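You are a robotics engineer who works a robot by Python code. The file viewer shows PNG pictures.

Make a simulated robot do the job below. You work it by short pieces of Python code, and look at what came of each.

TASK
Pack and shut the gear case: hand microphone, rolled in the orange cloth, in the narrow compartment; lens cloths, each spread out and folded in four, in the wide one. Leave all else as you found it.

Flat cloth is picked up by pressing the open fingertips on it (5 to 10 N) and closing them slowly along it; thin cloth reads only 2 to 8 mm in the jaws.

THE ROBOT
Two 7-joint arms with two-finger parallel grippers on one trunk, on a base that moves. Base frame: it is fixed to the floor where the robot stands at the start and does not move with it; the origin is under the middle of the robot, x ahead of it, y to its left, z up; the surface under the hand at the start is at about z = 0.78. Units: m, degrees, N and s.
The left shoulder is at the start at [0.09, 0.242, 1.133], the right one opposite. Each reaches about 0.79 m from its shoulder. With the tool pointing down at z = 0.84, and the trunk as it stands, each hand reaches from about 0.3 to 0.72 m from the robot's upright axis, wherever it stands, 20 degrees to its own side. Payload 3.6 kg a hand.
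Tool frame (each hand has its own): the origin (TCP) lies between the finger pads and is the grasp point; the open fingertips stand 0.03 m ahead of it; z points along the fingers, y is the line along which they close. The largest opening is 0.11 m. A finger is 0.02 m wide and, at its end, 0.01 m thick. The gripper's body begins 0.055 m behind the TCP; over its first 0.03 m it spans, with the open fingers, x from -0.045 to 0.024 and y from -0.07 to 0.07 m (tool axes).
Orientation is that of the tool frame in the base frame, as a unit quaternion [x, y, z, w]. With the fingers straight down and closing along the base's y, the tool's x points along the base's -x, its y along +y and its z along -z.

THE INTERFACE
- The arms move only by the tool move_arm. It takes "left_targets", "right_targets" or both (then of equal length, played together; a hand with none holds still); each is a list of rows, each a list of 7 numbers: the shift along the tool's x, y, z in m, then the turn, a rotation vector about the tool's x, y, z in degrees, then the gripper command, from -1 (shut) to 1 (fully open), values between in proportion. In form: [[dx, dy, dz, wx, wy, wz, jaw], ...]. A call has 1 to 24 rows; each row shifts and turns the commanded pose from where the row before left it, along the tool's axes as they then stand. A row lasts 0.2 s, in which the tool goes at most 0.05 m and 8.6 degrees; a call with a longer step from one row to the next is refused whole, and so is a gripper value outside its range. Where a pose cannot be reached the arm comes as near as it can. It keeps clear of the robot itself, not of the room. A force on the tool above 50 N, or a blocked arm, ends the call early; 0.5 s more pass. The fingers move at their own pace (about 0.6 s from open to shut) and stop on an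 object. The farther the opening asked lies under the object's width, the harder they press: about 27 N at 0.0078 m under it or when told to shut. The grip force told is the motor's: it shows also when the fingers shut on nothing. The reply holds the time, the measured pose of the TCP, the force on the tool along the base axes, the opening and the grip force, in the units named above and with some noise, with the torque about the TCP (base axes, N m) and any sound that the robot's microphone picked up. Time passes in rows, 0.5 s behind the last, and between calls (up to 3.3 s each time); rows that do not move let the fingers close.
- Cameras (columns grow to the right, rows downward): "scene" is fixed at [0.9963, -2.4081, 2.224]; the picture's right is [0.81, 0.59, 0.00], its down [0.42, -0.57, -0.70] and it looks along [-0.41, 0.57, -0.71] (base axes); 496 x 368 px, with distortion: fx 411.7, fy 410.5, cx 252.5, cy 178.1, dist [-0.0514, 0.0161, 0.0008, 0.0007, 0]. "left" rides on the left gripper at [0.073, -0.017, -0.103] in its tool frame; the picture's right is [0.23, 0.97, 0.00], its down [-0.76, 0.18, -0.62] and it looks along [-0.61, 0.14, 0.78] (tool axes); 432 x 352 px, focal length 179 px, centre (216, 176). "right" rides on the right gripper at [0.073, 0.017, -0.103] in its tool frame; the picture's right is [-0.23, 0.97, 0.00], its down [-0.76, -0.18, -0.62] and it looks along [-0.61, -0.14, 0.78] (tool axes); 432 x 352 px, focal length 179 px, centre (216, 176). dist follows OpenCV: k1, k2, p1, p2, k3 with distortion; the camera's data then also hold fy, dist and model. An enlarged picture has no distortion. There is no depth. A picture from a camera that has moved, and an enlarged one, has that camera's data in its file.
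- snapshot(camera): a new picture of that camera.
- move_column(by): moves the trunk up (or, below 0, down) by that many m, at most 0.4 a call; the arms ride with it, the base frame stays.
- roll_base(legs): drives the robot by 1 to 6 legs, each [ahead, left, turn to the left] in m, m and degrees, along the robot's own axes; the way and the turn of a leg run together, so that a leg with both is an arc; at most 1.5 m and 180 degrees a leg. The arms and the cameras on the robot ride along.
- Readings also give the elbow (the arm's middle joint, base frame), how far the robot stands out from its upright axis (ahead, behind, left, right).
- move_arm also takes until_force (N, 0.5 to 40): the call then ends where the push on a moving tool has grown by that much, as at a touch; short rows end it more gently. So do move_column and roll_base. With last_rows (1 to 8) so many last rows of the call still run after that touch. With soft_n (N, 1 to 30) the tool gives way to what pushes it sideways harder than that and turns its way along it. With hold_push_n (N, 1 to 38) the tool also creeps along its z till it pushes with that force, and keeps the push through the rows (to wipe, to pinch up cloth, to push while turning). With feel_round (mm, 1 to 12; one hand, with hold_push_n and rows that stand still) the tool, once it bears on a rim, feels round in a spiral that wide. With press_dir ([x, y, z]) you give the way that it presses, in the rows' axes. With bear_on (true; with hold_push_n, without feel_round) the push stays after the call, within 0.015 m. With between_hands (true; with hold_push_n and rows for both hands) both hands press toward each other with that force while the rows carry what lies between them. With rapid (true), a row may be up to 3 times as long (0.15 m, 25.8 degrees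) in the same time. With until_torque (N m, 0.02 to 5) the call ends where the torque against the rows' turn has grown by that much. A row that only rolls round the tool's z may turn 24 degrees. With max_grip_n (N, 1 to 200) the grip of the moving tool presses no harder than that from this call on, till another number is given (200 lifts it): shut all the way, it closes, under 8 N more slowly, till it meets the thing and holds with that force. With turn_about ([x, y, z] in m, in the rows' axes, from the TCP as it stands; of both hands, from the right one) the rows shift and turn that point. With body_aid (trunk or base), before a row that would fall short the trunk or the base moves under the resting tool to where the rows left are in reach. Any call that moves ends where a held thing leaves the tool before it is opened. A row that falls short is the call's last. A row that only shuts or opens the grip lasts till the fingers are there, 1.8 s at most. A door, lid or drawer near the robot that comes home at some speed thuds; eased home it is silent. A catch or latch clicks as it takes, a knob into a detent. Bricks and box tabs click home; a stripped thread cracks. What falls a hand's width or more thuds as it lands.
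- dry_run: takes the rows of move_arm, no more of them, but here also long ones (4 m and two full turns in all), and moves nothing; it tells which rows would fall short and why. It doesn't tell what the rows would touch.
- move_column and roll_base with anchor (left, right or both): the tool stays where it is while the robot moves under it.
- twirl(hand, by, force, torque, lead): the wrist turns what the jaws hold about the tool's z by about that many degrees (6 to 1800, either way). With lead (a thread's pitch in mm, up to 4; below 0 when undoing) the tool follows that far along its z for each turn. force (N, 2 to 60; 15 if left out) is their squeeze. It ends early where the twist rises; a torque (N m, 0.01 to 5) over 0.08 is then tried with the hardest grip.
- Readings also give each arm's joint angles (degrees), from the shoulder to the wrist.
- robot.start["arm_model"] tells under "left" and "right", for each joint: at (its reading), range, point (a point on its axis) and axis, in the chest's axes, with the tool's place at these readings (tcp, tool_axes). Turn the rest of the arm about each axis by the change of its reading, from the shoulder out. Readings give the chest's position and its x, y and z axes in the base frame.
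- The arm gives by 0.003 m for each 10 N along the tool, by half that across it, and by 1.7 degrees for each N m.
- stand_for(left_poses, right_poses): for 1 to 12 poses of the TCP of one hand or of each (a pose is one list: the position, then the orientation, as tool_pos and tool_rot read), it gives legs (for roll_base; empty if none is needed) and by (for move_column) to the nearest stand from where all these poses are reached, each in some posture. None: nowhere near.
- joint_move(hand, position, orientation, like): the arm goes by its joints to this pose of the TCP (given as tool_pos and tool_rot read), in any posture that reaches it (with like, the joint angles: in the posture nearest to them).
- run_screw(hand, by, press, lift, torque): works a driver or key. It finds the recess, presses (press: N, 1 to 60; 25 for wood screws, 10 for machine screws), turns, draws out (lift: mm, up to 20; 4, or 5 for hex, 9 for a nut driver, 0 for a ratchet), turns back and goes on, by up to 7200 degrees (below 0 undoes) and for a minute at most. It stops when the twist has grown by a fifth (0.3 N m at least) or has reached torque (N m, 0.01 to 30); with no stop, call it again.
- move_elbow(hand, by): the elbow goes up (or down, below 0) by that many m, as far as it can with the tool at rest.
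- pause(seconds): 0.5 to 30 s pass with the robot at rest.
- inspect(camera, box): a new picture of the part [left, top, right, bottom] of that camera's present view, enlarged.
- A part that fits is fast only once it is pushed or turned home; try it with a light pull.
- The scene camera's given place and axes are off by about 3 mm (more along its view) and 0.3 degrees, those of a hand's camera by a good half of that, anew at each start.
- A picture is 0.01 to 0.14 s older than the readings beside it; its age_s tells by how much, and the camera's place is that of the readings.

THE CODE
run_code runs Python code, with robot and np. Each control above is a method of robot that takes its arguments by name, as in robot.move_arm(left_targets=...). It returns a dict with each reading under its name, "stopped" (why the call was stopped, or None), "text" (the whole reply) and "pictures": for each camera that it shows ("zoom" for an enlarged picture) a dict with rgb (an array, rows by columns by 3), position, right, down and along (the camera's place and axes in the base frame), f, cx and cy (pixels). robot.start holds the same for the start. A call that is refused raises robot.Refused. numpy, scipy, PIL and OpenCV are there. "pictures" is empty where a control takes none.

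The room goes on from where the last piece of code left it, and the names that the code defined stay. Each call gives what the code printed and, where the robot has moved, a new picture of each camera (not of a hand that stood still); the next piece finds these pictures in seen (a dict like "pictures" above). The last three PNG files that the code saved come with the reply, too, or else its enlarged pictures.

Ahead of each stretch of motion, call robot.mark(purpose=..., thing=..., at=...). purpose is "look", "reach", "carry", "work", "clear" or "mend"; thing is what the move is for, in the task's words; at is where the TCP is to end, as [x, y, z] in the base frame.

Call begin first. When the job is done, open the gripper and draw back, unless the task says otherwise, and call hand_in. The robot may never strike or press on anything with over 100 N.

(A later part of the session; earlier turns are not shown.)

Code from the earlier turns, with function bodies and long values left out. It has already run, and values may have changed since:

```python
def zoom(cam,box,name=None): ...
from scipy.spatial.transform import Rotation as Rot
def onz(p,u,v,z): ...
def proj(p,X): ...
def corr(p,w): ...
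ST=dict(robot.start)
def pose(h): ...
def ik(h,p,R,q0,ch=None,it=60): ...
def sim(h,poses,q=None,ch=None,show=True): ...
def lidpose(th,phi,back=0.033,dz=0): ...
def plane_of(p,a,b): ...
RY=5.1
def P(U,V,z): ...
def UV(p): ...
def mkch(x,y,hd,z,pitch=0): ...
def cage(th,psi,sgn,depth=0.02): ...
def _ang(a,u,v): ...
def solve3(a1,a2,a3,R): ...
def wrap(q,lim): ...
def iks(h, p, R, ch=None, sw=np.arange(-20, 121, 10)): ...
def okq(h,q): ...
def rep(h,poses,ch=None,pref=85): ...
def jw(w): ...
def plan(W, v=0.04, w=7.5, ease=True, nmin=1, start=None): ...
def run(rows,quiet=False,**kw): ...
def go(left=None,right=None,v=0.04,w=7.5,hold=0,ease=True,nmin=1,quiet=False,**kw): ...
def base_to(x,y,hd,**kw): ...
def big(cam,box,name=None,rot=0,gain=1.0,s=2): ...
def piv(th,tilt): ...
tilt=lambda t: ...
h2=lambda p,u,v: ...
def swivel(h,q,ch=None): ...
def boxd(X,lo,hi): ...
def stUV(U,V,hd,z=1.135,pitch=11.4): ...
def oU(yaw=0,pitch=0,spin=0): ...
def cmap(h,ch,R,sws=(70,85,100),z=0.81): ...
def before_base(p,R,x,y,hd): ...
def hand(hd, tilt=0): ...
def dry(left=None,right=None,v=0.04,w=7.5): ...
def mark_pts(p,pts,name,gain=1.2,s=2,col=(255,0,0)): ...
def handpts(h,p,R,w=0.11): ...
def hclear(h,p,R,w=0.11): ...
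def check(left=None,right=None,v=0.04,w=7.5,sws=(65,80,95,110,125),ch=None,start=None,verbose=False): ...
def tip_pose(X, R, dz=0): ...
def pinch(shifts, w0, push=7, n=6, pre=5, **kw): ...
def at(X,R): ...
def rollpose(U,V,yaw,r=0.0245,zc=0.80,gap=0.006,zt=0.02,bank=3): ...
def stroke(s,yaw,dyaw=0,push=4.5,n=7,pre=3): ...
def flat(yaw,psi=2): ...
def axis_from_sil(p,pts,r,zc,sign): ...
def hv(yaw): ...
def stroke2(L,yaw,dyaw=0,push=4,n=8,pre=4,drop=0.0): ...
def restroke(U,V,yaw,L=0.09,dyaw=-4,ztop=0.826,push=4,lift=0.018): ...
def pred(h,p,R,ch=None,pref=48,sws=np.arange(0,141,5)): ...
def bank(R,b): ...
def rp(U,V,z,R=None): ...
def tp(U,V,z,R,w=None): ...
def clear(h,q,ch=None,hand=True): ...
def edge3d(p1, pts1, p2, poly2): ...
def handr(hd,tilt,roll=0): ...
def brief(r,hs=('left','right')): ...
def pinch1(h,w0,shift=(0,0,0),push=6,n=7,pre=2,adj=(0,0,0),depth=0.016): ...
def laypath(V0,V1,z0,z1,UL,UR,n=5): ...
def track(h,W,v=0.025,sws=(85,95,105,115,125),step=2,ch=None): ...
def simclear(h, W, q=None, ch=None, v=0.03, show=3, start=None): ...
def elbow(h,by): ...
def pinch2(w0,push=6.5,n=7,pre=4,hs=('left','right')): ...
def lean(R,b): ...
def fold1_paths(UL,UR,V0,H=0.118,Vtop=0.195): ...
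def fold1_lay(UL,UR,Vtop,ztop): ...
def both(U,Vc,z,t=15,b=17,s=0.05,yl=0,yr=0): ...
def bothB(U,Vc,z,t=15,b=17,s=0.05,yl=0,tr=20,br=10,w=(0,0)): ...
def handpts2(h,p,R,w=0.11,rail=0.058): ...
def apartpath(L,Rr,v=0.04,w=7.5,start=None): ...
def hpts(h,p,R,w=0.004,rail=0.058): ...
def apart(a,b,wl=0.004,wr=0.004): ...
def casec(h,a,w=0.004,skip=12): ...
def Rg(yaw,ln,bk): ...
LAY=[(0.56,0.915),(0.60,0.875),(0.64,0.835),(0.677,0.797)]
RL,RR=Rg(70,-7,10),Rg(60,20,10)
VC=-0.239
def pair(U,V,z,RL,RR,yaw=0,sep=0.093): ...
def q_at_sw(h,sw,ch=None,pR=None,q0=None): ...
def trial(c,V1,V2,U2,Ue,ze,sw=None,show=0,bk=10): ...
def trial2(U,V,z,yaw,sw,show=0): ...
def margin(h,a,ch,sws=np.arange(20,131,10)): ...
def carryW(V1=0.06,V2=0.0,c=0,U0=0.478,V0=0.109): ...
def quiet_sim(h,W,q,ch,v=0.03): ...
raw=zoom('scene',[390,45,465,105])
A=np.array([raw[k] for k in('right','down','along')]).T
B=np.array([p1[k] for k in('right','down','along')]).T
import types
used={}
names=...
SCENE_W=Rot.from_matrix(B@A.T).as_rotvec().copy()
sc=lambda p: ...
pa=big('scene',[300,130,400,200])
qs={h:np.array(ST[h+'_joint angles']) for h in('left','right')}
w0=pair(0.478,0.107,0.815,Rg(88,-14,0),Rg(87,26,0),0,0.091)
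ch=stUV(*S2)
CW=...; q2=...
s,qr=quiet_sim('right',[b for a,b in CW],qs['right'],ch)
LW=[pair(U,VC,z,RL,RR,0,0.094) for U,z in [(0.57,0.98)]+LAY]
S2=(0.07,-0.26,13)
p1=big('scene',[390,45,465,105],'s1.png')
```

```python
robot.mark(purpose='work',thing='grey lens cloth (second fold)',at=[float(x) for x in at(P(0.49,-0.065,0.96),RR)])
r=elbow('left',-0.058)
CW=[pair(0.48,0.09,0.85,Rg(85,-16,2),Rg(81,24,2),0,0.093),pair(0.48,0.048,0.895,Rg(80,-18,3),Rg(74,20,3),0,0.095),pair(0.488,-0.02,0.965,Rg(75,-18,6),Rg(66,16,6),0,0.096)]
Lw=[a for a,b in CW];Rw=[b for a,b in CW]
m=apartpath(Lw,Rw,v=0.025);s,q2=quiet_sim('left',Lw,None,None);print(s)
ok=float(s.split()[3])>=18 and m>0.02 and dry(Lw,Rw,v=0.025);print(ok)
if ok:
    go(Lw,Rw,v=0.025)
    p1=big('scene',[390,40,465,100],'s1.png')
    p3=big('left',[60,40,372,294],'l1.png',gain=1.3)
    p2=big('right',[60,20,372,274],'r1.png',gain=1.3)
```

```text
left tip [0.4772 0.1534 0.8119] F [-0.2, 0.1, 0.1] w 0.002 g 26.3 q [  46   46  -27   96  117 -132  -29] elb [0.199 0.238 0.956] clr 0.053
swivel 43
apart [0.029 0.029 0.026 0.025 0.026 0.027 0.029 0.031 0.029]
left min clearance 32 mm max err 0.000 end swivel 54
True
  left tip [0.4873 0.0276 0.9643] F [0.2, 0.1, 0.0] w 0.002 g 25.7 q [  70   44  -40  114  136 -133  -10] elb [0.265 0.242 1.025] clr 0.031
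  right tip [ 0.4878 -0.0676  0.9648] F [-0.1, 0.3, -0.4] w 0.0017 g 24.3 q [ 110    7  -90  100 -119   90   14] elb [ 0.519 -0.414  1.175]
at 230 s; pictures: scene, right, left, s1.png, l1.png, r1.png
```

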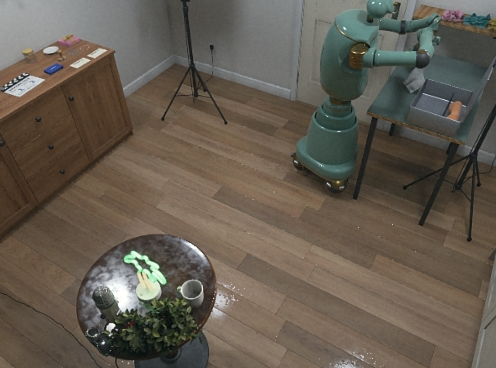

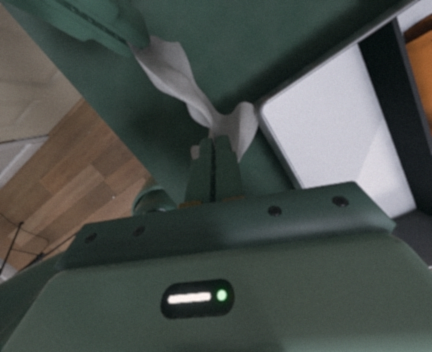

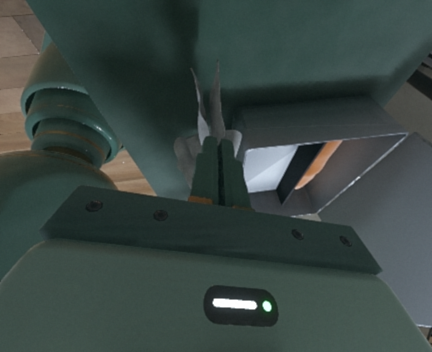

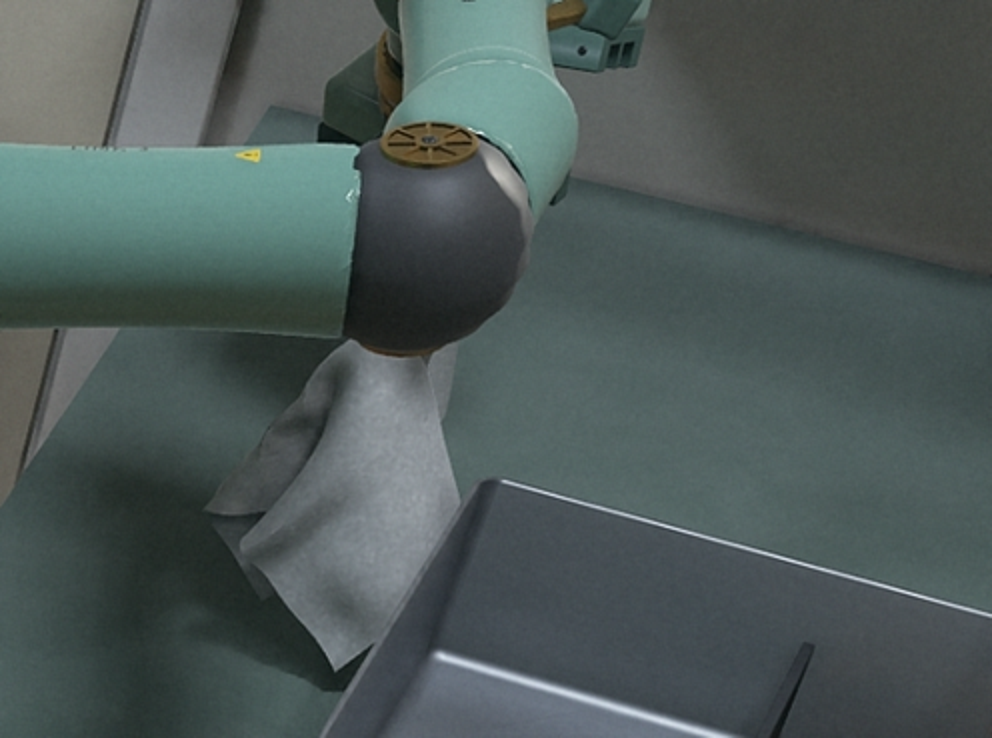

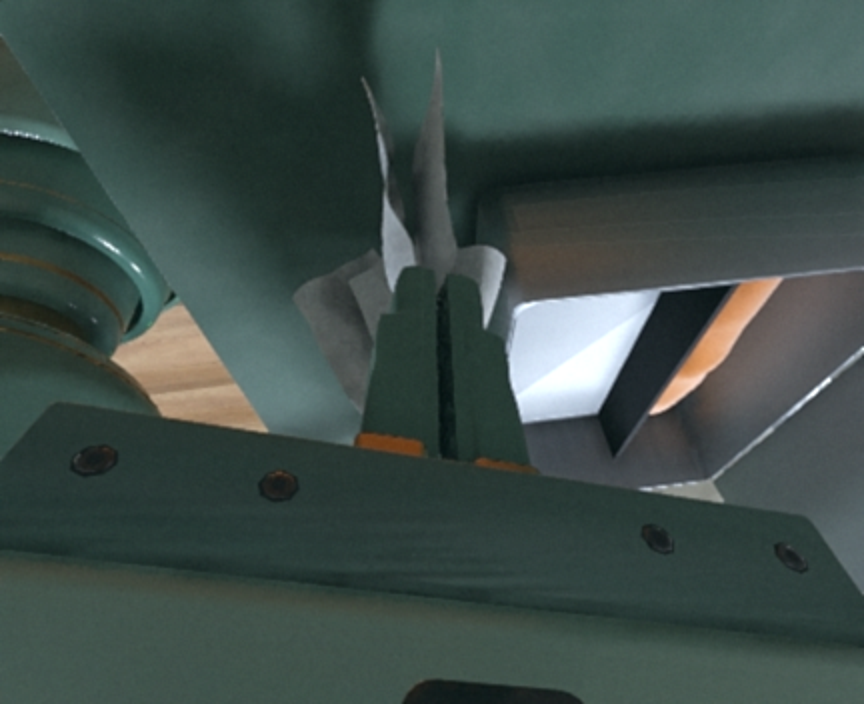

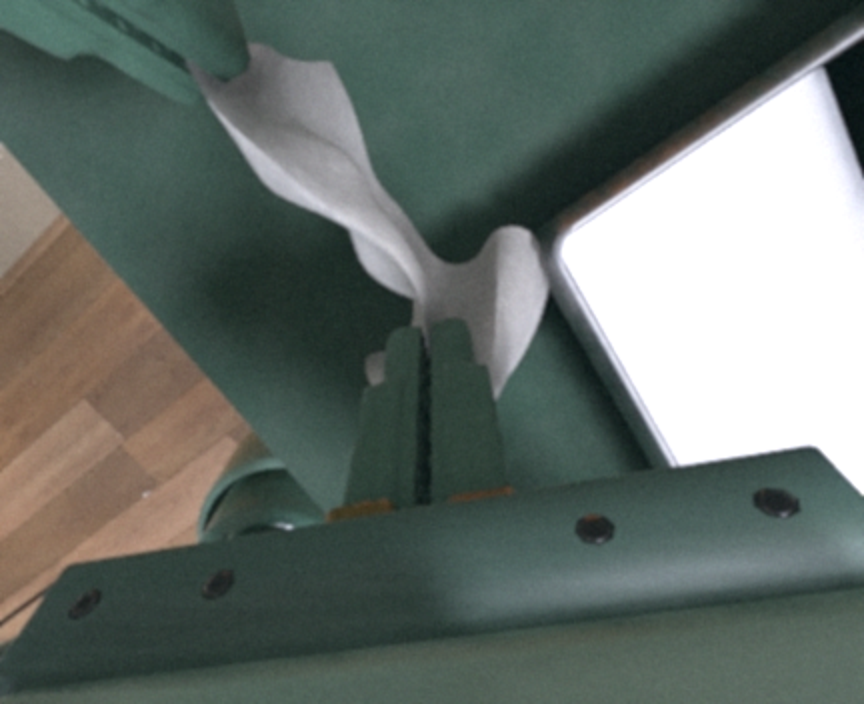

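```python
for n,X in dict(Rtip=P(0.488,-0.068,0.965),Rbot=P(0.488,-0.08,0.83),Ltip=P(0.487,0.028,0.965),Lbot=P(0.487,0.04,0.83)).items(): print(n,np.round(np.array(proj(p1,X))*2),np.round(np.array(proj(p3,X))*2),np.round(np.array(proj(p2,X))*2))
for u,v in[(335,670),(205,512),(240,547),(262,598),(459,500)]:
    print((u,v),[np.round(UV(onz(*h2(p1,u,v),z))[:2],3).tolist() for z in(0.78,0.80,0.82,0.84,0.86,0.88)])
for u,v in[(365,78),(437,48),(293,295),(372,250),(348,280),(500,250)]:
    print('L',(u,v),[np.round(UV(onz(*h2(p3,u,v),z))[:2],3).tolist() for z in(0.80,0.82,0.84,0.86,0.88)])
pa=big('scene',[400,62,432,96],'a.png',gain=1.2)
pb=big('left',[150,50,270,190],'b.png',gain=1.8)
pc=big('right',[110,25,280,185],'c.png',gain=1.4)
```

```text
Rtip [427. 307.] [440. 438.] [432. 353.]
Rbot [348. 552.] [414. 257.] [465. 315.]
Ltip [475. 224.] [432. 296.] [211.  47.]
Lbot [408. 446.] [395.  49.] [329. 116.]
(335, 670) [[0.503, -0.11], [0.507, -0.143], [0.511, -0.176], [0.515, -0.209], [0.518, -0.242], [0.522, -0.275]]
(205, 512) [[0.4, 0.007], [0.405, -0.027], [0.411, -0.062], [0.416, -0.096], [0.421, -0.131], [0.426, -0.165]]
(240, 547) [[0.427, -0.018], [0.431, -0.052], [0.436, -0.086], [0.441, -0.12], [0.446, -0.155], [0.451, -0.189]]
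(262, 598) [[0.451, -0.061], [0.456, -0.095], [0.46, -0.129], [0.465, -0.162], [0.469, -0.196], [0.474, -0.229]]
(459, 500) [[0.516, 0.088], [0.519, 0.052], [0.523, 0.017], [0.526, -0.019], [0.53, -0.055], [0.534, -0.09]]
L (365, 78) [[0.472, 0.015], [0.472, 0.025], [0.473, 0.034], [0.473, 0.043], [0.474, 0.052]]
L (437, 48) [[0.509, 0.026], [0.507, 0.035], [0.504, 0.043], [0.502, 0.052], [0.5, 0.06]]
L (293, 295) [[0.397, -0.133], [0.403, -0.113], [0.409, -0.092], [0.415, -0.072], [0.421, -0.052]]
L (372, 250) [[0.461, -0.097], [0.462, -0.08], [0.463, -0.062], [0.465, -0.044], [0.466, -0.027]]
L (348, 280) [[0.44, -0.123], [0.442, -0.104], [0.445, -0.084], [0.448, -0.065], [0.451, -0.045]]
L (500, 250) [[0.552, -0.11], [0.547, -0.091], [0.541, -0.073], [0.536, -0.054], [0.53, -0.035]]
at 230 s; pictures: a.png, b.png, c.png
```

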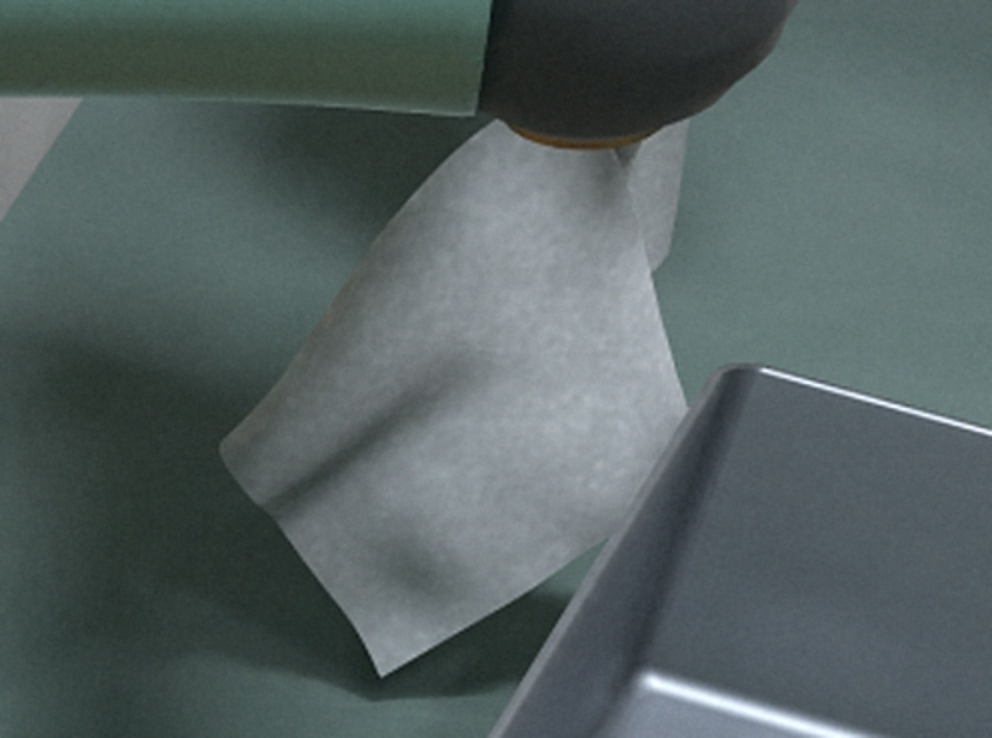

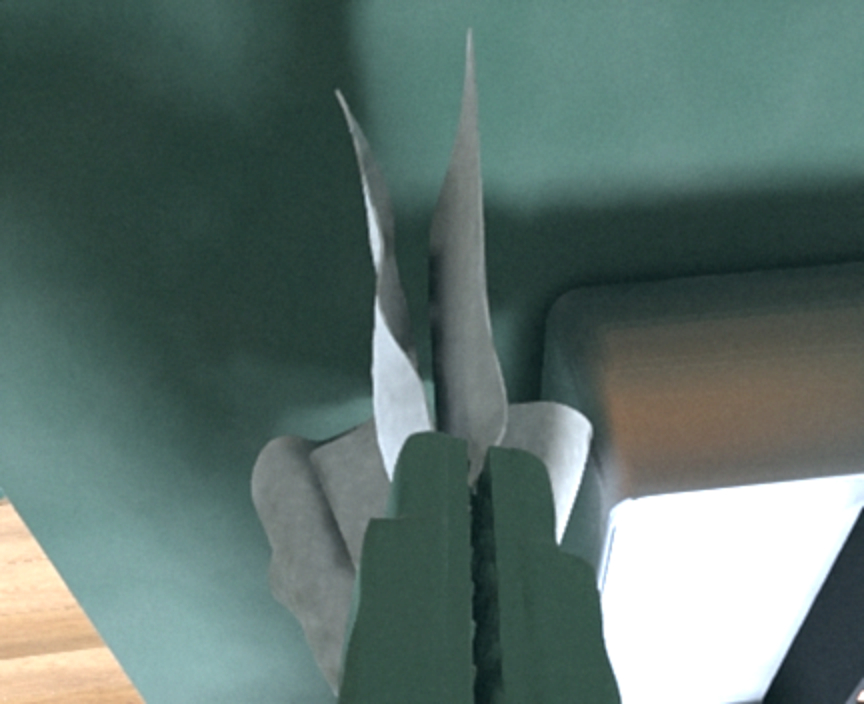

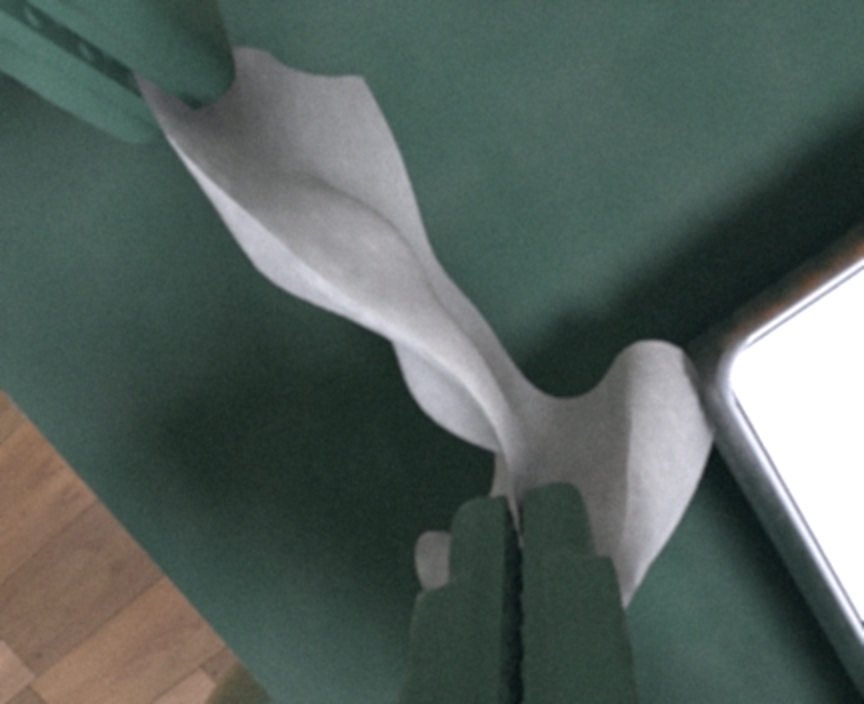

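```python
S1=(0.07,-0.16,33)
qs={h:np.array(ST[h+'_joint angles']) for h in('left','right')}
for a in np.linspace(0,1,6):
    ch=stUV(0.07,-0.26+0.1*a,13.4+19.6*a)
    for h in('left','right'):
        qs[h],e,pts=ik(h,*pose(h),qs[h],ch)
        print(h,np.round(qs[h]).astype(int),'sw%.0f'%swivel(h,qs[h],ch),'clr %.3f'%clear(h,qs[h],ch,hand=False),np.round(UV(pts[3]),2),end='  ')
    print()
DW=[pair(0.485,0.015,0.925,Rg(74,-17,10),Rg(66,18,8),-6,0.095),pair(0.515,0.08,0.862,Rg(74,-18,14),Rg(70,20,10),-22,0.094),pair(0.575,0.16,0.803,Rg(76,-22,16),Rg(76,20,10),-34,0.093)]
Lw=[a for a,b in DW];Rw=[b for a,b in DW]
apartpath(Lw,Rw,v=0.03)
simclear('left',Lw,q=qs['left'],ch=ch,show=2);simclear('right',Rw,q=qs['right'],ch=ch,show=2)
print([np.round(hclear(h,k[0],k[1],0.03),3) for h,k in zip(('left','right'),DW[-1])],[round(casec('right',b),3) for a,b in DW])
```

```text
left [  69   44  -40  114  136 -133  -10] sw55 clr 0.031 [0.26 0.24 1.02]  right [ 109    7  -90  100 -119   90   14] sw124 clr 0.382 [ 0.52 -0.41  1.18]  
left [  73   35  -44  111  134 -134   -8] sw60 clr 0.028 [0.27 0.25 1.02]  right [ 110   16  -91  109 -120   91   17] sw121 clr 0.382 [ 0.54 -0.41  1.18]  
left [  75   27  -48  107  132 -135   -7] sw64 clr 0.026 [0.27 0.25 1.02]  right [ 110   25  -91  117 -120   92   20] sw118 clr 0.382 [ 0.55 -0.4   1.18]  
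left [  77   19  -51  103  129 -135   -7] sw69 clr 0.025 [0.27 0.25 1.02]  right [ 110   34  -91  124 -121   92   22] sw114 clr 0.382 [ 0.56 -0.4   1.17]  
left [  78   11  -53   99  127 -135   -8] sw72 clr 0.025 [0.27 0.25 1.02]  right [ 111   43  -91  132 -121   93   24] sw109 clr 0.382 [ 0.57 -0.4   1.17]  
left [  79    3  -55   94  125 -134   -9] sw74 clr 0.027 [0.27 0.25 1.03]  right [ 112   53  -91  138 -121   94   24] sw103 clr 0.382 [ 0.58 -0.4   1.17]  
apart [0.029 0.029 0.03  0.03  0.031 0.033 0.036 0.038 0.038 0.038 0.038]
   0 [0.48 0.05 0.98] err0.000 sw71 clr31 [  76    4  -53   95  123 -135  -12] [0.26 0.25 1.01]
   2 [0.49 0.08 0.94] err0.000 sw59 clr51 [  68    5  -47   94  116 -138  -28] [0.24 0.25 0.97]
   4 [0.51 0.12 0.91] err0.000 sw47 clr54 [  63    2  -40   83  109 -138  -51] [0.24 0.23 0.96]
   6 [0.54 0.15 0.88] err0.000 sw36 clr26 [  64   -3  -32   65  100 -135  -74] [0.25 0.21 0.96]
   8 [0.57 0.19 0.85] err0.000 sw31 clr14 [  75   -8  -27   34   88 -121 -104] [0.29 0.2  1.02]
   10 [0.6  0.21 0.83] err0.030 sw29 clr14 [  83  -10  -24   14   79 -110 -123] [0.31 0.19 1.08]
left min clearance 14 mm max err 0.030 end swivel 29
   0 [ 0.48 -0.07  0.98] err0.000 sw105 clr372 [ 110   51  -92  139 -125   94   29] [ 0.58 -0.38  1.16]
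   2 [ 0.48 -0.03  0.94] err0.000 sw110 clr330 [ 105   41  -97  135 -139   94   43] [ 0.59 -0.33  1.14]
   4 [0.49 0.02 0.9 ] err0.000 sw115 clr281 [ 103   31 -103  126 -146   93   53] [ 0.59 -0.27  1.13]
   6 [0.5  0.06 0.87] err0.000 sw119 clr233 [ 101   22 -107  113 -146   89   57] [ 0.58 -0.23  1.12]
   8 [0.53 0.1  0.84] err0.000 sw119 clr189 [  97   15 -107   97 -144   85   54] [ 0.57 -0.19  1.1 ]
   9 [0.54 0.12 0.83] err0.000 sw118 clr179 [  96   13 -107   92 -144   85   53] [ 0.56 -0.18  1.1 ]
right min clearance 179 mm max err 0.000 end swivel 118
[array([0.133, 0.238, 9.   , 0.072, 0.152]), array([0.169, 0.093, 9.   , 0.084, 0.328])] [np.float64(0.11), np.float64(0.062), np.float64(0.102)]
at 230 s; pictures: none, as the robot has not moved
```

```python
DW=[pair(0.465,0.015,0.925,Rg(74,-18,5),Rg(68,17,6),3,0.095),pair(0.44,0.08,0.862,Rg(74,-19,3),Rg(72,17,3),6,0.094),pair(0.425,0.155,0.803,Rg(74,-20,0),Rg(76,17,0),6,0.093)]
Lw=[a for a,b in DW];Rw=[b for a,b in DW]
apartpath(Lw,Rw,v=0.03)
qL=simclear('left',Lw,q=qs['left'],ch=ch,show=2);qR=simclear('right',Rw,q=qs['right'],ch=ch,show=2)
print([np.round(hclear(h,k[0],k[1],0.03),3) for h,k in zip(('left','right'),DW[-1])],[round(casec('right',b),3) for a,b in DW],clear('left',qL,ch))
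```

```text
apart [0.029 0.03  0.03  0.029 0.028 0.027 0.026 0.025 0.023 0.022]
   0 [0.48 0.04 0.98] err0.000 sw73 clr26 [  77    5  -54   96  124 -134   -9] [0.26 0.25 1.02]
   2 [0.46 0.08 0.95] err0.000 sw67 clr32 [  70   11  -53  101  122 -134  -11] [0.22 0.27 0.99]
   4 [0.44 0.12 0.91] err0.000 sw61 clr34 [  63   17  -50  103  119 -134  -16] [0.19 0.29 0.96]
   6 [0.43 0.16 0.87] err0.000 sw54 clr29 [  57   20  -45  101  116 -134  -24] [0.16 0.29 0.94]
   8 [0.42 0.2  0.84] err0.000 sw48 clr17 [  53   22  -40   95  114 -134  -34] [0.14 0.29 0.93]
   9 [0.42 0.21 0.83] err0.000 sw47 clr20 [  52   22  -39   93  113 -134  -36] [0.14 0.29 0.92]
left min clearance 17 mm max err 0.000 end swivel 47
   0 [ 0.48 -0.07  0.98] err0.000 sw104 clr373 [ 110   51  -92  138 -123   93   25] [ 0.58 -0.38  1.16]
   2 [ 0.46 -0.03  0.95] err0.000 sw108 clr338 [ 105   43  -95  136 -130   89   29] [ 0.59 -0.34  1.15]
   4 [0.45 0.   0.91] err0.000 sw110 clr299 [ 100   35  -98  129 -133   85   28] [ 0.59 -0.3   1.12]
   6 [0.44 0.05 0.87] err0.000 sw111 clr258 [  96   28  -99  120 -135   81   26] [ 0.58 -0.26  1.1 ]
   8 [0.43 0.09 0.84] err0.000 sw111 clr219 [  92   20 -100  109 -134   78   23] [ 0.57 -0.22  1.08]
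   9 [0.43 0.1  0.83] err0.000 sw111 clr210 [  91   18 -100  106 -134   77   22] [ 0.57 -0.21  1.07]
right min clearance 210 mm max err 0.000 end swivel 111
[array([0.142, 0.257, 9.   , 0.093, 0.151]), array([0.172, 0.104, 9.   , 0.092, 0.336])] [np.float64(0.109), np.float64(0.066), np.float64(0.111)] 0.019975357435205912
at 230 s; pictures: none, as the robot has not moved
```

```python
DW=[pair(0.465,0.012,0.925,Rg(74,-17,5),Rg(68,18,6),3,0.095),pair(0.44,0.07,0.862,Rg(74,-16,5),Rg(72,20,4),6,0.094),pair(0.425,0.138,0.802,Rg(74,-16,4),Rg(76,22,2),6,0.093)]
Lw=[a for a,b in DW];Rw=[b for a,b in DW]
robot.mark(purpose='mend',thing='grey lens cloth',at=[float(x) for x in Rw[-1][0]])
X=P(S1[0],S1[1],0)
r=base_to(X[0],X[1],S1[2]+RY,anchor='both')
m=apartpath(Lw,Rw,v=0.025);s,q2=quiet_sim('left',Lw,None,None);print(s)
ok=float(s.split()[3])>=18 and m>0.02 and dry(Lw,Rw,v=0.025);print(ok)
if ok:
    go(Lw,Rw,v=0.025)
p1=big('scene',[385,45,460,105],'s1.png')
p3=big('left',[60,40,372,294],'l1.png',gain=1.3)
p2=big('right',[60,20,372,274],'r1.png',gain=1.3)
```

```text
left tip [0.4903 0.0216 0.9651] F [-0.4, 0.2, 0.3] w 0.002 g 26.5 q [  79    2  -54   94  124 -135   -9] elb [0.269 0.24  1.025] clr 0.030
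  right tip [ 0.4904 -0.0731  0.965 ] F [-0.5, 0.4, -0.3] w 0.0017 g 24.1 q [ 112   53  -91  138 -122   95   24] elb [ 0.574 -0.403  1.169] 
[0.0878, -0.1552, 37.6] [0.53, 0.29, 0.31, 0.54]
apart [0.028 0.03  0.03  0.03  0.03  0.029 0.028 0.028 0.028 0.028 0.027]
left min clearance 30 mm max err 0.000 end swivel 47
True
  left tip [0.42   0.1843 0.8015] F [-0.4, -0.5, -0.3] w 0.002 g 26.1 q [  50   22  -40  101  106 -132  -34] elb [0.13  0.283 0.913] clr 0.033
  right tip [0.4303 0.0916 0.8024] F [-0.3, 0.4, 0.0] w 0.0017 g 24.9 q [  88   23 -100  112 -141   74   26] elb [ 0.571 -0.24   1.059]
at 237 s; pictures: scene, right, left, s1.png, l1.png, r1.png
```

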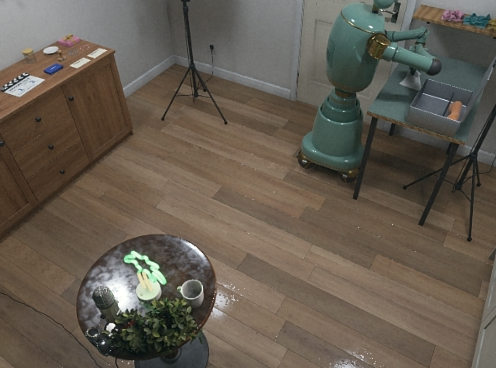

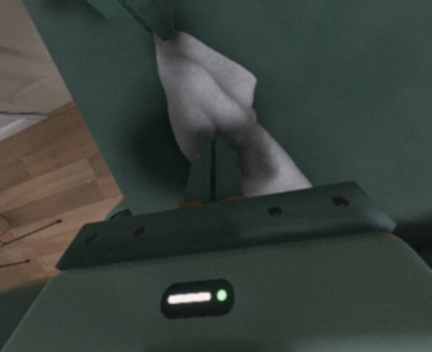

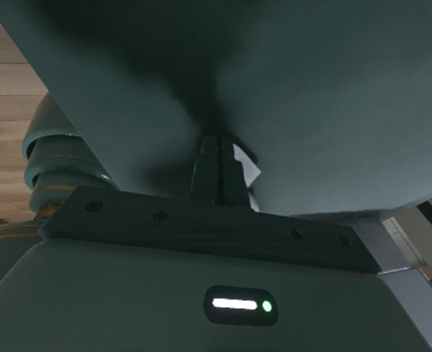

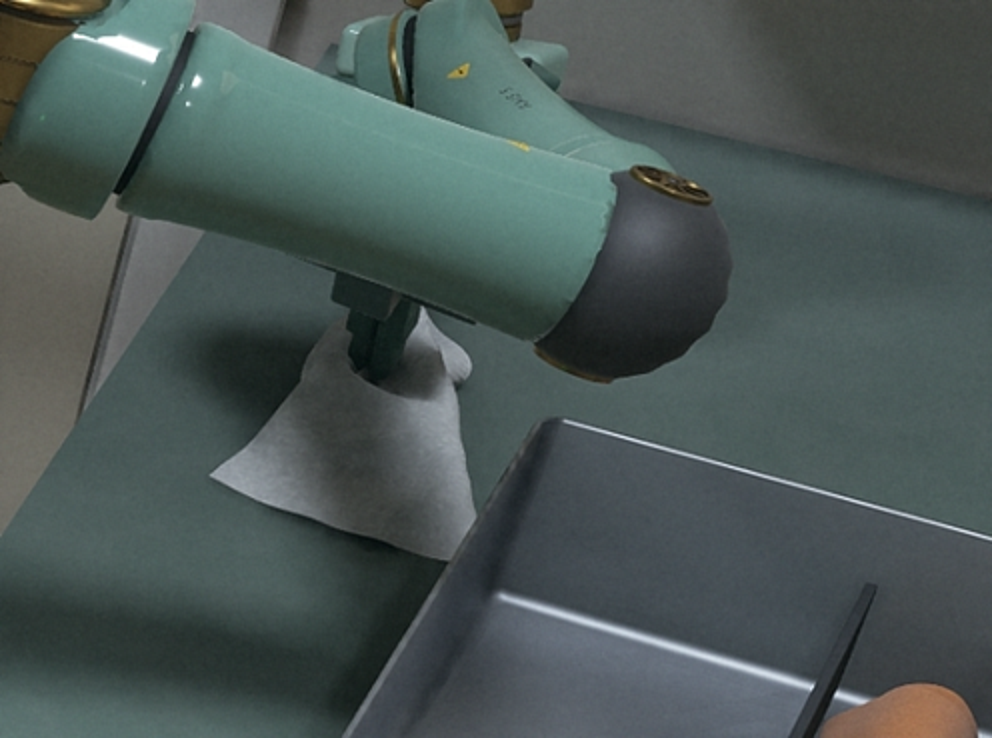

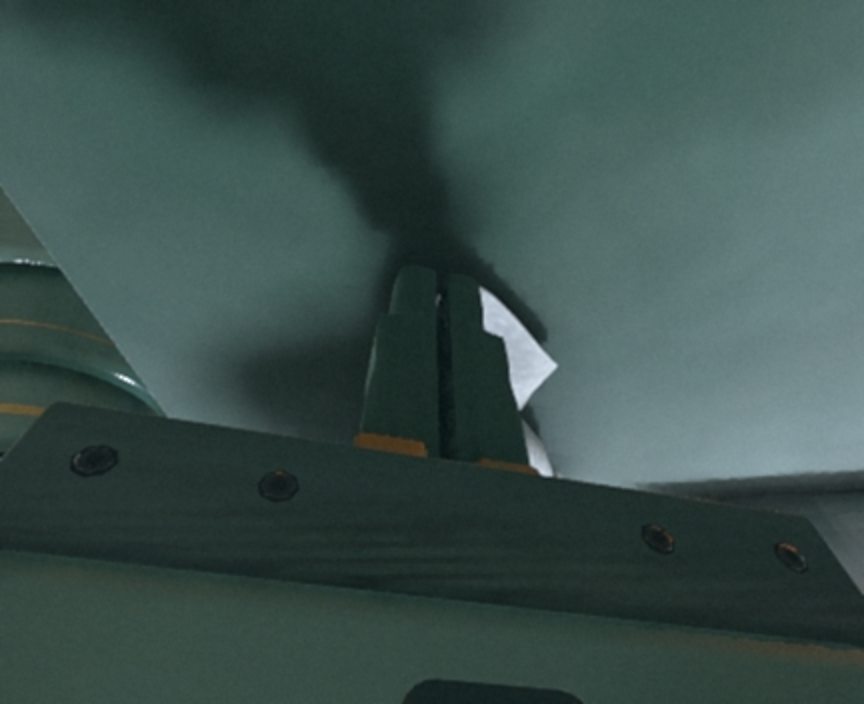

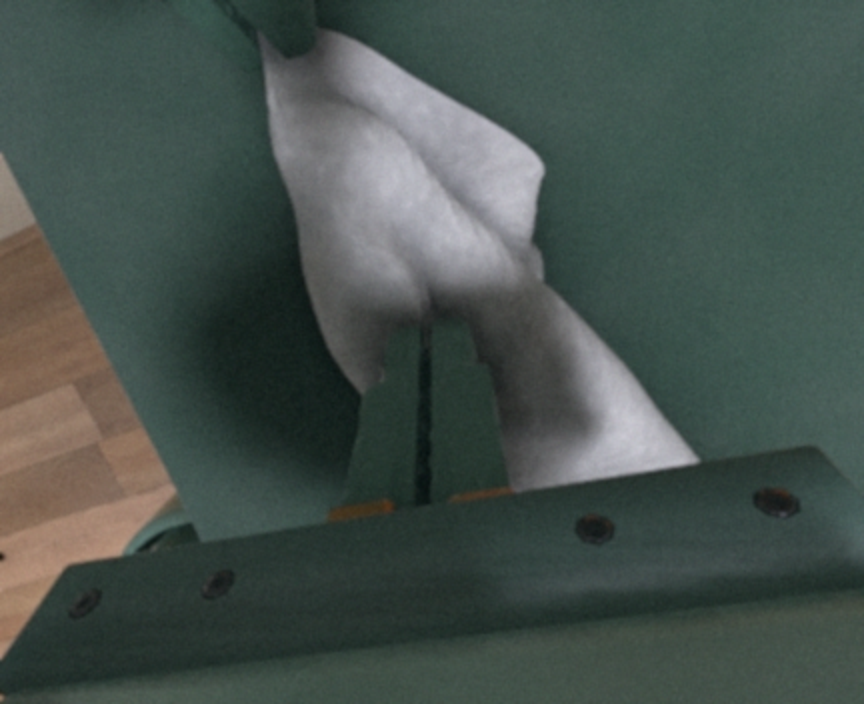

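```python
for u,v in[(210,477),(300,512),(380,540),(447,560),(477,520),(460,390),(303,380)]:
    X=onz(*h2(p1,u,v),0.78);print((u,v),np.round(UV(X),3),round(np.linalg.norm(X-P(0.43,0.092,0.80)),3))
pa=big('scene',[397,64,427,92],'a.png',gain=1.5)
pb=big('right',[100,180,432,352],'b.png',gain=1.5)
```

```text
(210, 477) [ 0.382 -0.033  0.78 ] 0.135
(300, 512) [ 0.434 -0.043  0.78 ] 0.136
(380, 540) [ 0.478 -0.049  0.78 ] 0.15
(447, 560) [ 0.513 -0.05   0.78 ] 0.166
(477, 520) [ 0.517 -0.004  0.78 ] 0.131
(460, 390) [0.474 0.122 0.78 ] 0.057
(303, 380) [0.396 0.09  0.78 ] 0.039
at 237 s; pictures: a.png, b.png
```

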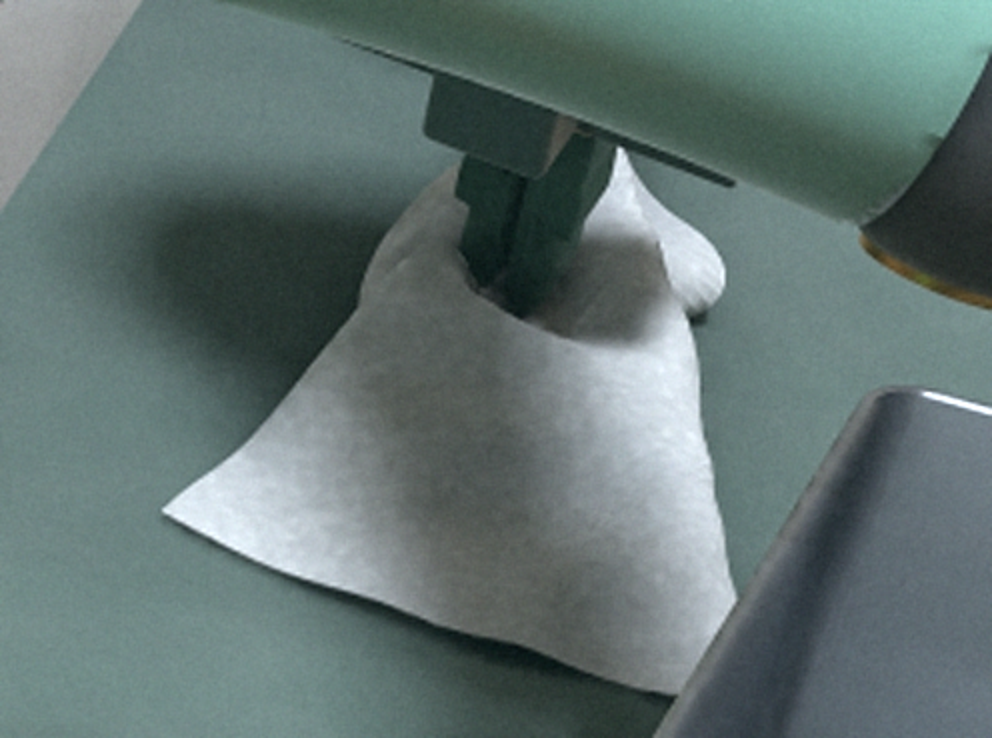

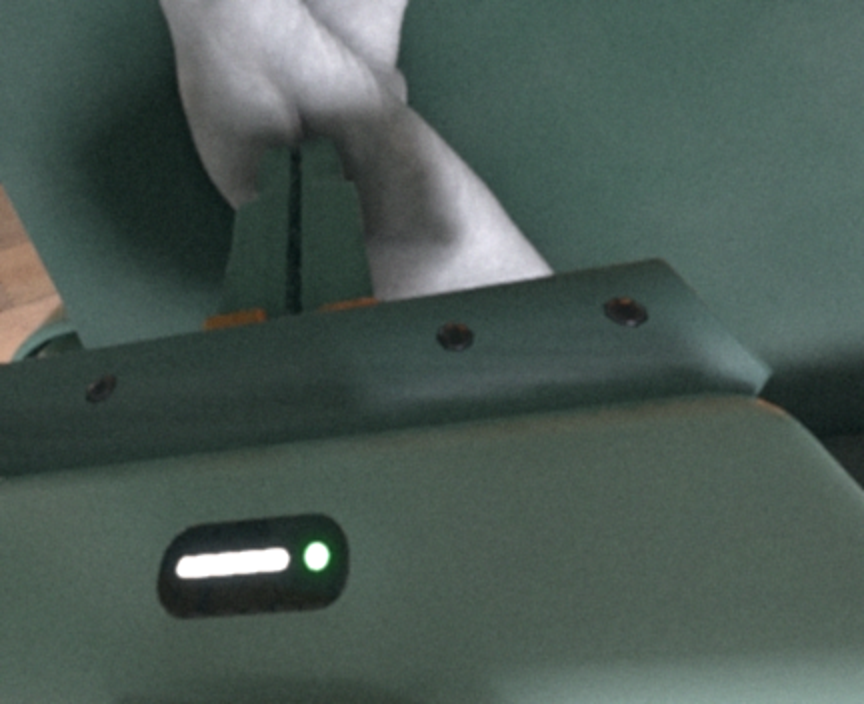

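```python
Lw=[tp(0.41,0.186,0.806,Rg(73,-15,4),0.03),tp(0.37,0.17,0.825,Rg(68,-6,6),0.031),tp(0.355,0.10,0.845,hand(58,14),0.031),tp(0.40,0.03,0.845,hand(55,22),0.031)]
pr=pose('right')
Rw=[(pr[0],pr[1],-1),tp(0.455,0.105,0.80,Rg(83,22,2),0),tp(0.505,0.145,0.80,Rg(85,22,0),0),tp(0.53,0.172,0.80,Rg(86,22,0),0)]
apartpath(Lw,Rw,v=0.03);simclear('left',Lw,show=2);simclear('right',Rw,show=3);print(dry(Lw,Rw,v=0.03))
```

```text
apart [0.033 0.023 0.037 0.017 0.023 0.046 0.063 0.073 0.07  0.066]
   0 [0.41 0.19 0.83] err0.000 sw48 clr32 [  50   23  -40  101  108 -134  -36] [0.13 0.29 0.91]
   2 [0.37 0.18 0.85] err0.000 sw57 clr44 [  51   29  -46  116  110 -138  -29] [0.11 0.31 0.93]
   4 [0.36 0.13 0.87] err0.000 sw79 clr61 [  66   29  -68  125  110 -138  -14] [0.15 0.33 0.97]
   6 [0.35 0.08 0.87] err0.000 sw101 clr37 [  81   18  -88  126  112 -138    1] [0.22 0.3  1.03]
   8 [0.38 0.03 0.87] err0.000 sw109 clr12 [  85    6  -93  119  111 -138    5] [0.27 0.26 1.04]
   9 [0.39 0.02 0.87] err0.000 sw110 clr17 [  86    3  -94  115  110 -138    5] [0.28 0.24 1.04]
left min clearance 12 mm max err 0.000 end swivel 110
   0 [0.43 0.08 0.83] err0.000 sw109 clr245 [  89   23 -100  112 -141   74   26] [ 0.57 -0.24  1.06]
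   3 [0.5  0.13 0.83] err0.000 sw107 clr198 [  90   18  -98   93 -129   69    8] [ 0.56 -0.22  1.06]
   5 [0.53 0.16 0.83] err0.000 sw107 clr169 [  90   14  -97   80 -123   67   -2] [ 0.56 -0.19  1.06]
right min clearance 169 mm max err 0.000 end swivel 107
True
at 237 s; pictures: scene
```

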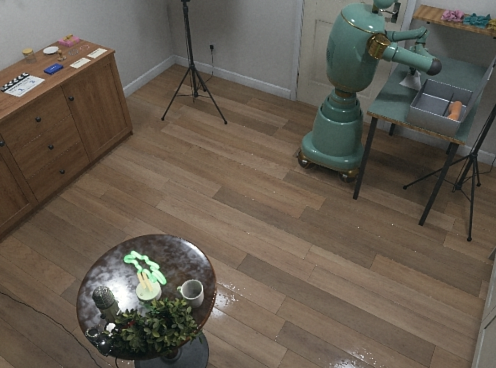

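```python
pr=pose('right')
print(np.round(UV(pr[0]),3),np.round(UV(pose('left')[0]),3),ST['t'])
Rw=[(pr[0],pr[1],-1),tp(0.46,0.10,0.80,Rg(83,23,2),0),tp(0.505,0.14,0.80,Rg(85,22,0),0),tp(0.53,0.172,0.80,Rg(86,22,0),0)]
for end in[(0.385,0.05,0.84,hand(35,14)),(0.385,0.05,0.84,hand(50,6)),(0.38,0.06,0.83,hand(20,16))]:
    Lw=[tp(0.412,0.188,0.806,Rg(73,-17,4),0.03),tp(0.372,0.185,0.822,Rg(66,-12,6),0.031),tp(0.352,0.125,0.84,Rg(52,-2,8),0.031),tp(*end,0.031)]
    apartpath(Lw,Rw,v=0.03);simclear('left',Lw,show=4)
```

```text
[0.431 0.08  0.83 ] [0.417 0.192 0.83 ] 236.8
apart [0.034 0.031 0.056 0.046 0.043 0.061 0.073 0.058 0.051]
   0 [0.41 0.2  0.83] err0.000 sw47 clr29 [  50   23  -39  100  108 -133  -37] [0.13 0.29 0.91]
   4 [0.35 0.14 0.87] err0.000 sw67 clr65 [  56   31  -55  126  111 -138  -30] [0.12 0.32 0.94]
   8 [0.38 0.05 0.87] err0.000 sw93 clr61 [  74   13  -82  122  106 -138  -25] [0.22 0.28 0.99]
left min clearance 24 mm max err 0.000 end swivel 93
apart [0.034 0.031 0.056 0.046 0.043 0.058 0.063 0.061 0.048]
   0 [0.41 0.2  0.83] err0.000 sw47 clr29 [  50   23  -39  100  108 -133  -37] [0.13 0.29 0.91]
   4 [0.35 0.14 0.87] err0.000 sw67 clr65 [  56   31  -55  126  111 -138  -30] [0.12 0.32 0.94]
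   8 [0.38 0.05 0.87] err0.000 sw91 clr57 [  74   13  -79  116  114 -138  -14] [0.23 0.28 0.99]
left min clearance 24 mm max err 0.000 end swivel 91
apart [0.034 0.031 0.057 0.045 0.043 0.057 0.072 0.079 0.067 0.059 0.055]
   0 [0.42 0.2  0.83] err0.000 sw47 clr29 [  50   23  -39  100  108 -133  -37] [0.13 0.29 0.91]
   4 [0.35 0.14 0.87] err0.000 sw67 clr64 [  55   31  -55  125  111 -138  -30] [0.11 0.32 0.94]
   8 [0.36 0.07 0.87] err0.000 sw84 clr88 [  66   21  -75  129  103 -138  -36] [0.18 0.3  0.96]
   10 [0.37 0.06 0.86] err0.000 sw85 clr94 [  66   18  -77  126   98 -138  -46] [0.19 0.28 0.96]
left min clearance 24 mm max err 0.000 end swivel 85
at 237 s; pictures: none, as the robot has not moved
```

```python
Lw=[tp(0.412,0.188,0.806,Rg(73,-17,4),0.03),tp(0.372,0.185,0.822,Rg(66,-12,6),0.031),tp(0.352,0.125,0.84,Rg(52,-2,8),0.031),tp(0.385,0.05,0.84,hand(35,14),0.031)]
robot.mark(purpose='mend',thing='grey lens cloth',at=[float(x) for x in Rw[-1][0]])
if dry(Lw,Rw,v=0.03):
    rows,_=plan({'left':Lw,'right':Rw},0.03)
    rows['left']=[[0,0,0,0,0,0,jw(0.025)]]*2+[r[:6]+[max(r[6],jw(0.025))] for r in rows['left']]
    rows['right']=[[0,0,0,0,0,0,-1]]*2+rows['right']
    run(rows)
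p1=big('scene',[390,45,465,105],'s1.png')
p3=big('left',[100,0,432,270],'l1.png',gain=1.3)
p2=big('right',[60,20,372,274],'r1.png',gain=1.3)
```

```text
left tip [0.3845 0.0504 0.841 ] F [-0.2, -0.1, -0.2] w 0.0308 g 0.1 q [  75   13  -82  122  107 -138  -25] elb [0.227 0.278 0.994] clr 0.059
  right tip [0.53   0.1719 0.7992] F [-0.3, 0.2, 0.1] w 0.0017 g 25.5 q [  90   14  -96   81 -124   67   -1] elb [ 0.556 -0.194  1.064]
at 240 s; pictures: scene, right, left, s1.png, l1.png, r1.png
```

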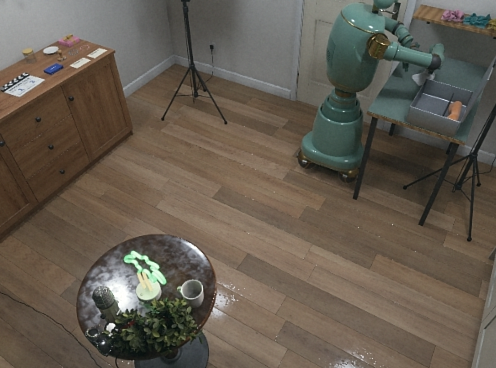

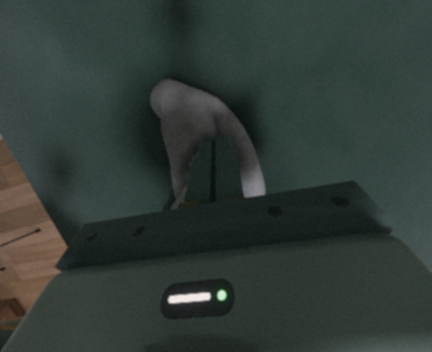

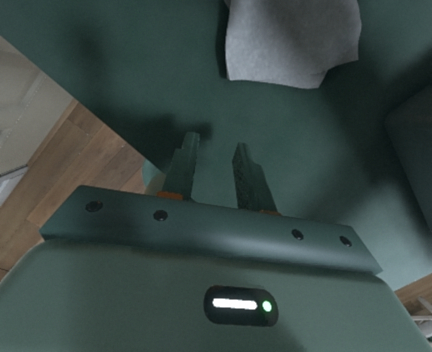

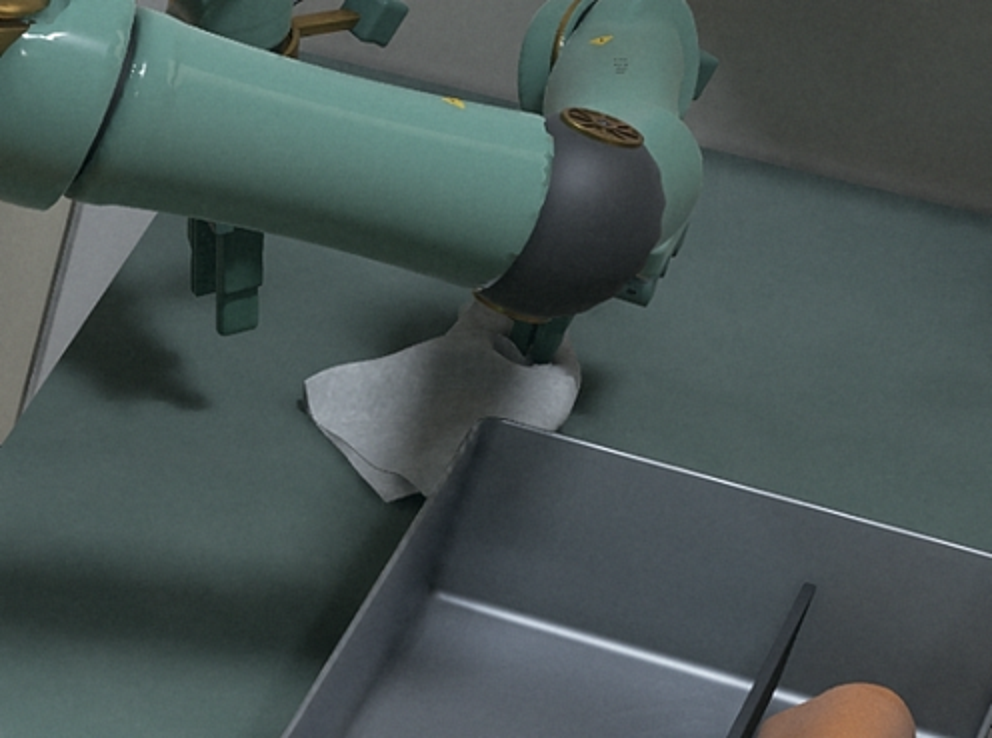

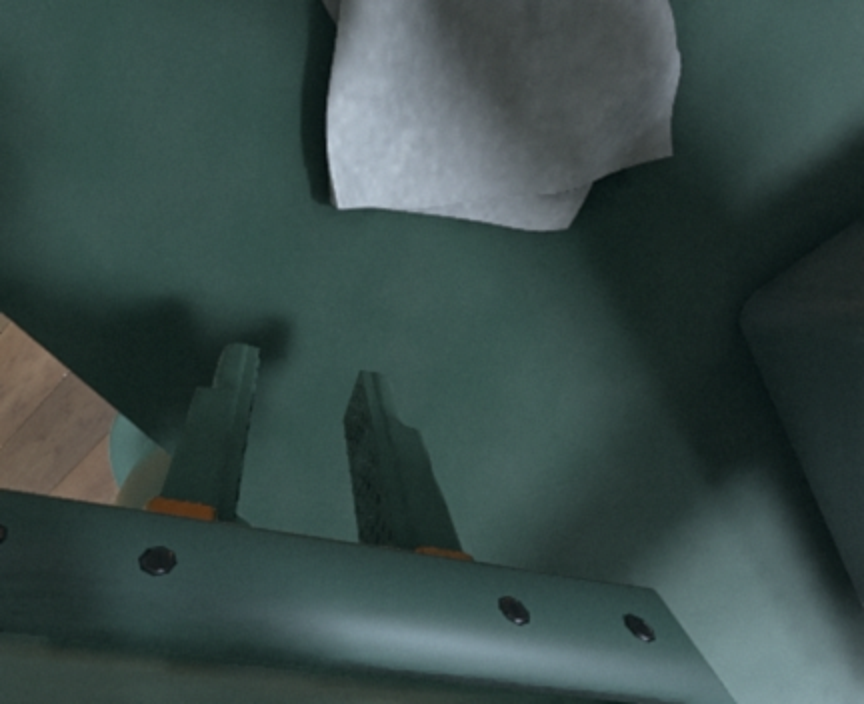

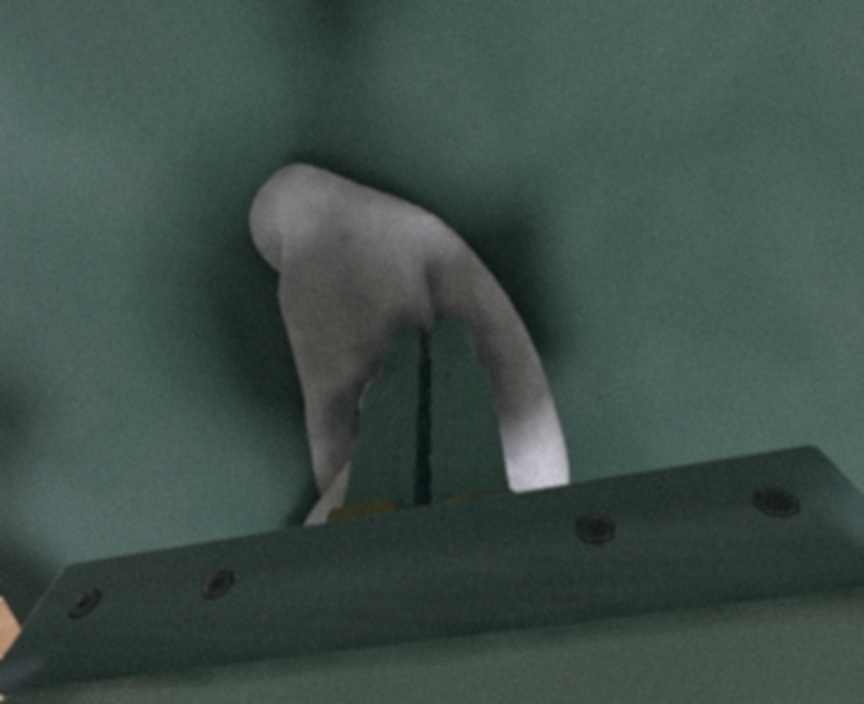

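```python
p3=big('left',[200,0,380,120],'l1.png',gain=1.6)
pa=big('scene',[410,66,438,92],'a.png',gain=1.5)
pz=big('left',[100,0,432,270])
for n,(u,v) in dict(fold=(338,208),B=(570,230),Bx=(592,183),K=(673,155),Kside=(680,60),e1=(480,220),e2=(540,194)).items(): print(n,np.round(UV(onz(*h2(pz,u,v),0.779)),3))
print('B scene',np.round(UV(onz(*h2(p1,388,500),0.779)),3))
```

```text
fold [0.433 0.078 0.779]
B [0.5   0.007 0.779]
Bx [0.515 0.017 0.779]
K [0.544 0.003 0.779]
Kside [0.558 0.03  0.779]
e1 [0.473 0.036 0.779]
e2 [0.497 0.027 0.779]
B scene [0.498 0.01  0.779]
at 240 s; pictures: l1.png, a.png
```

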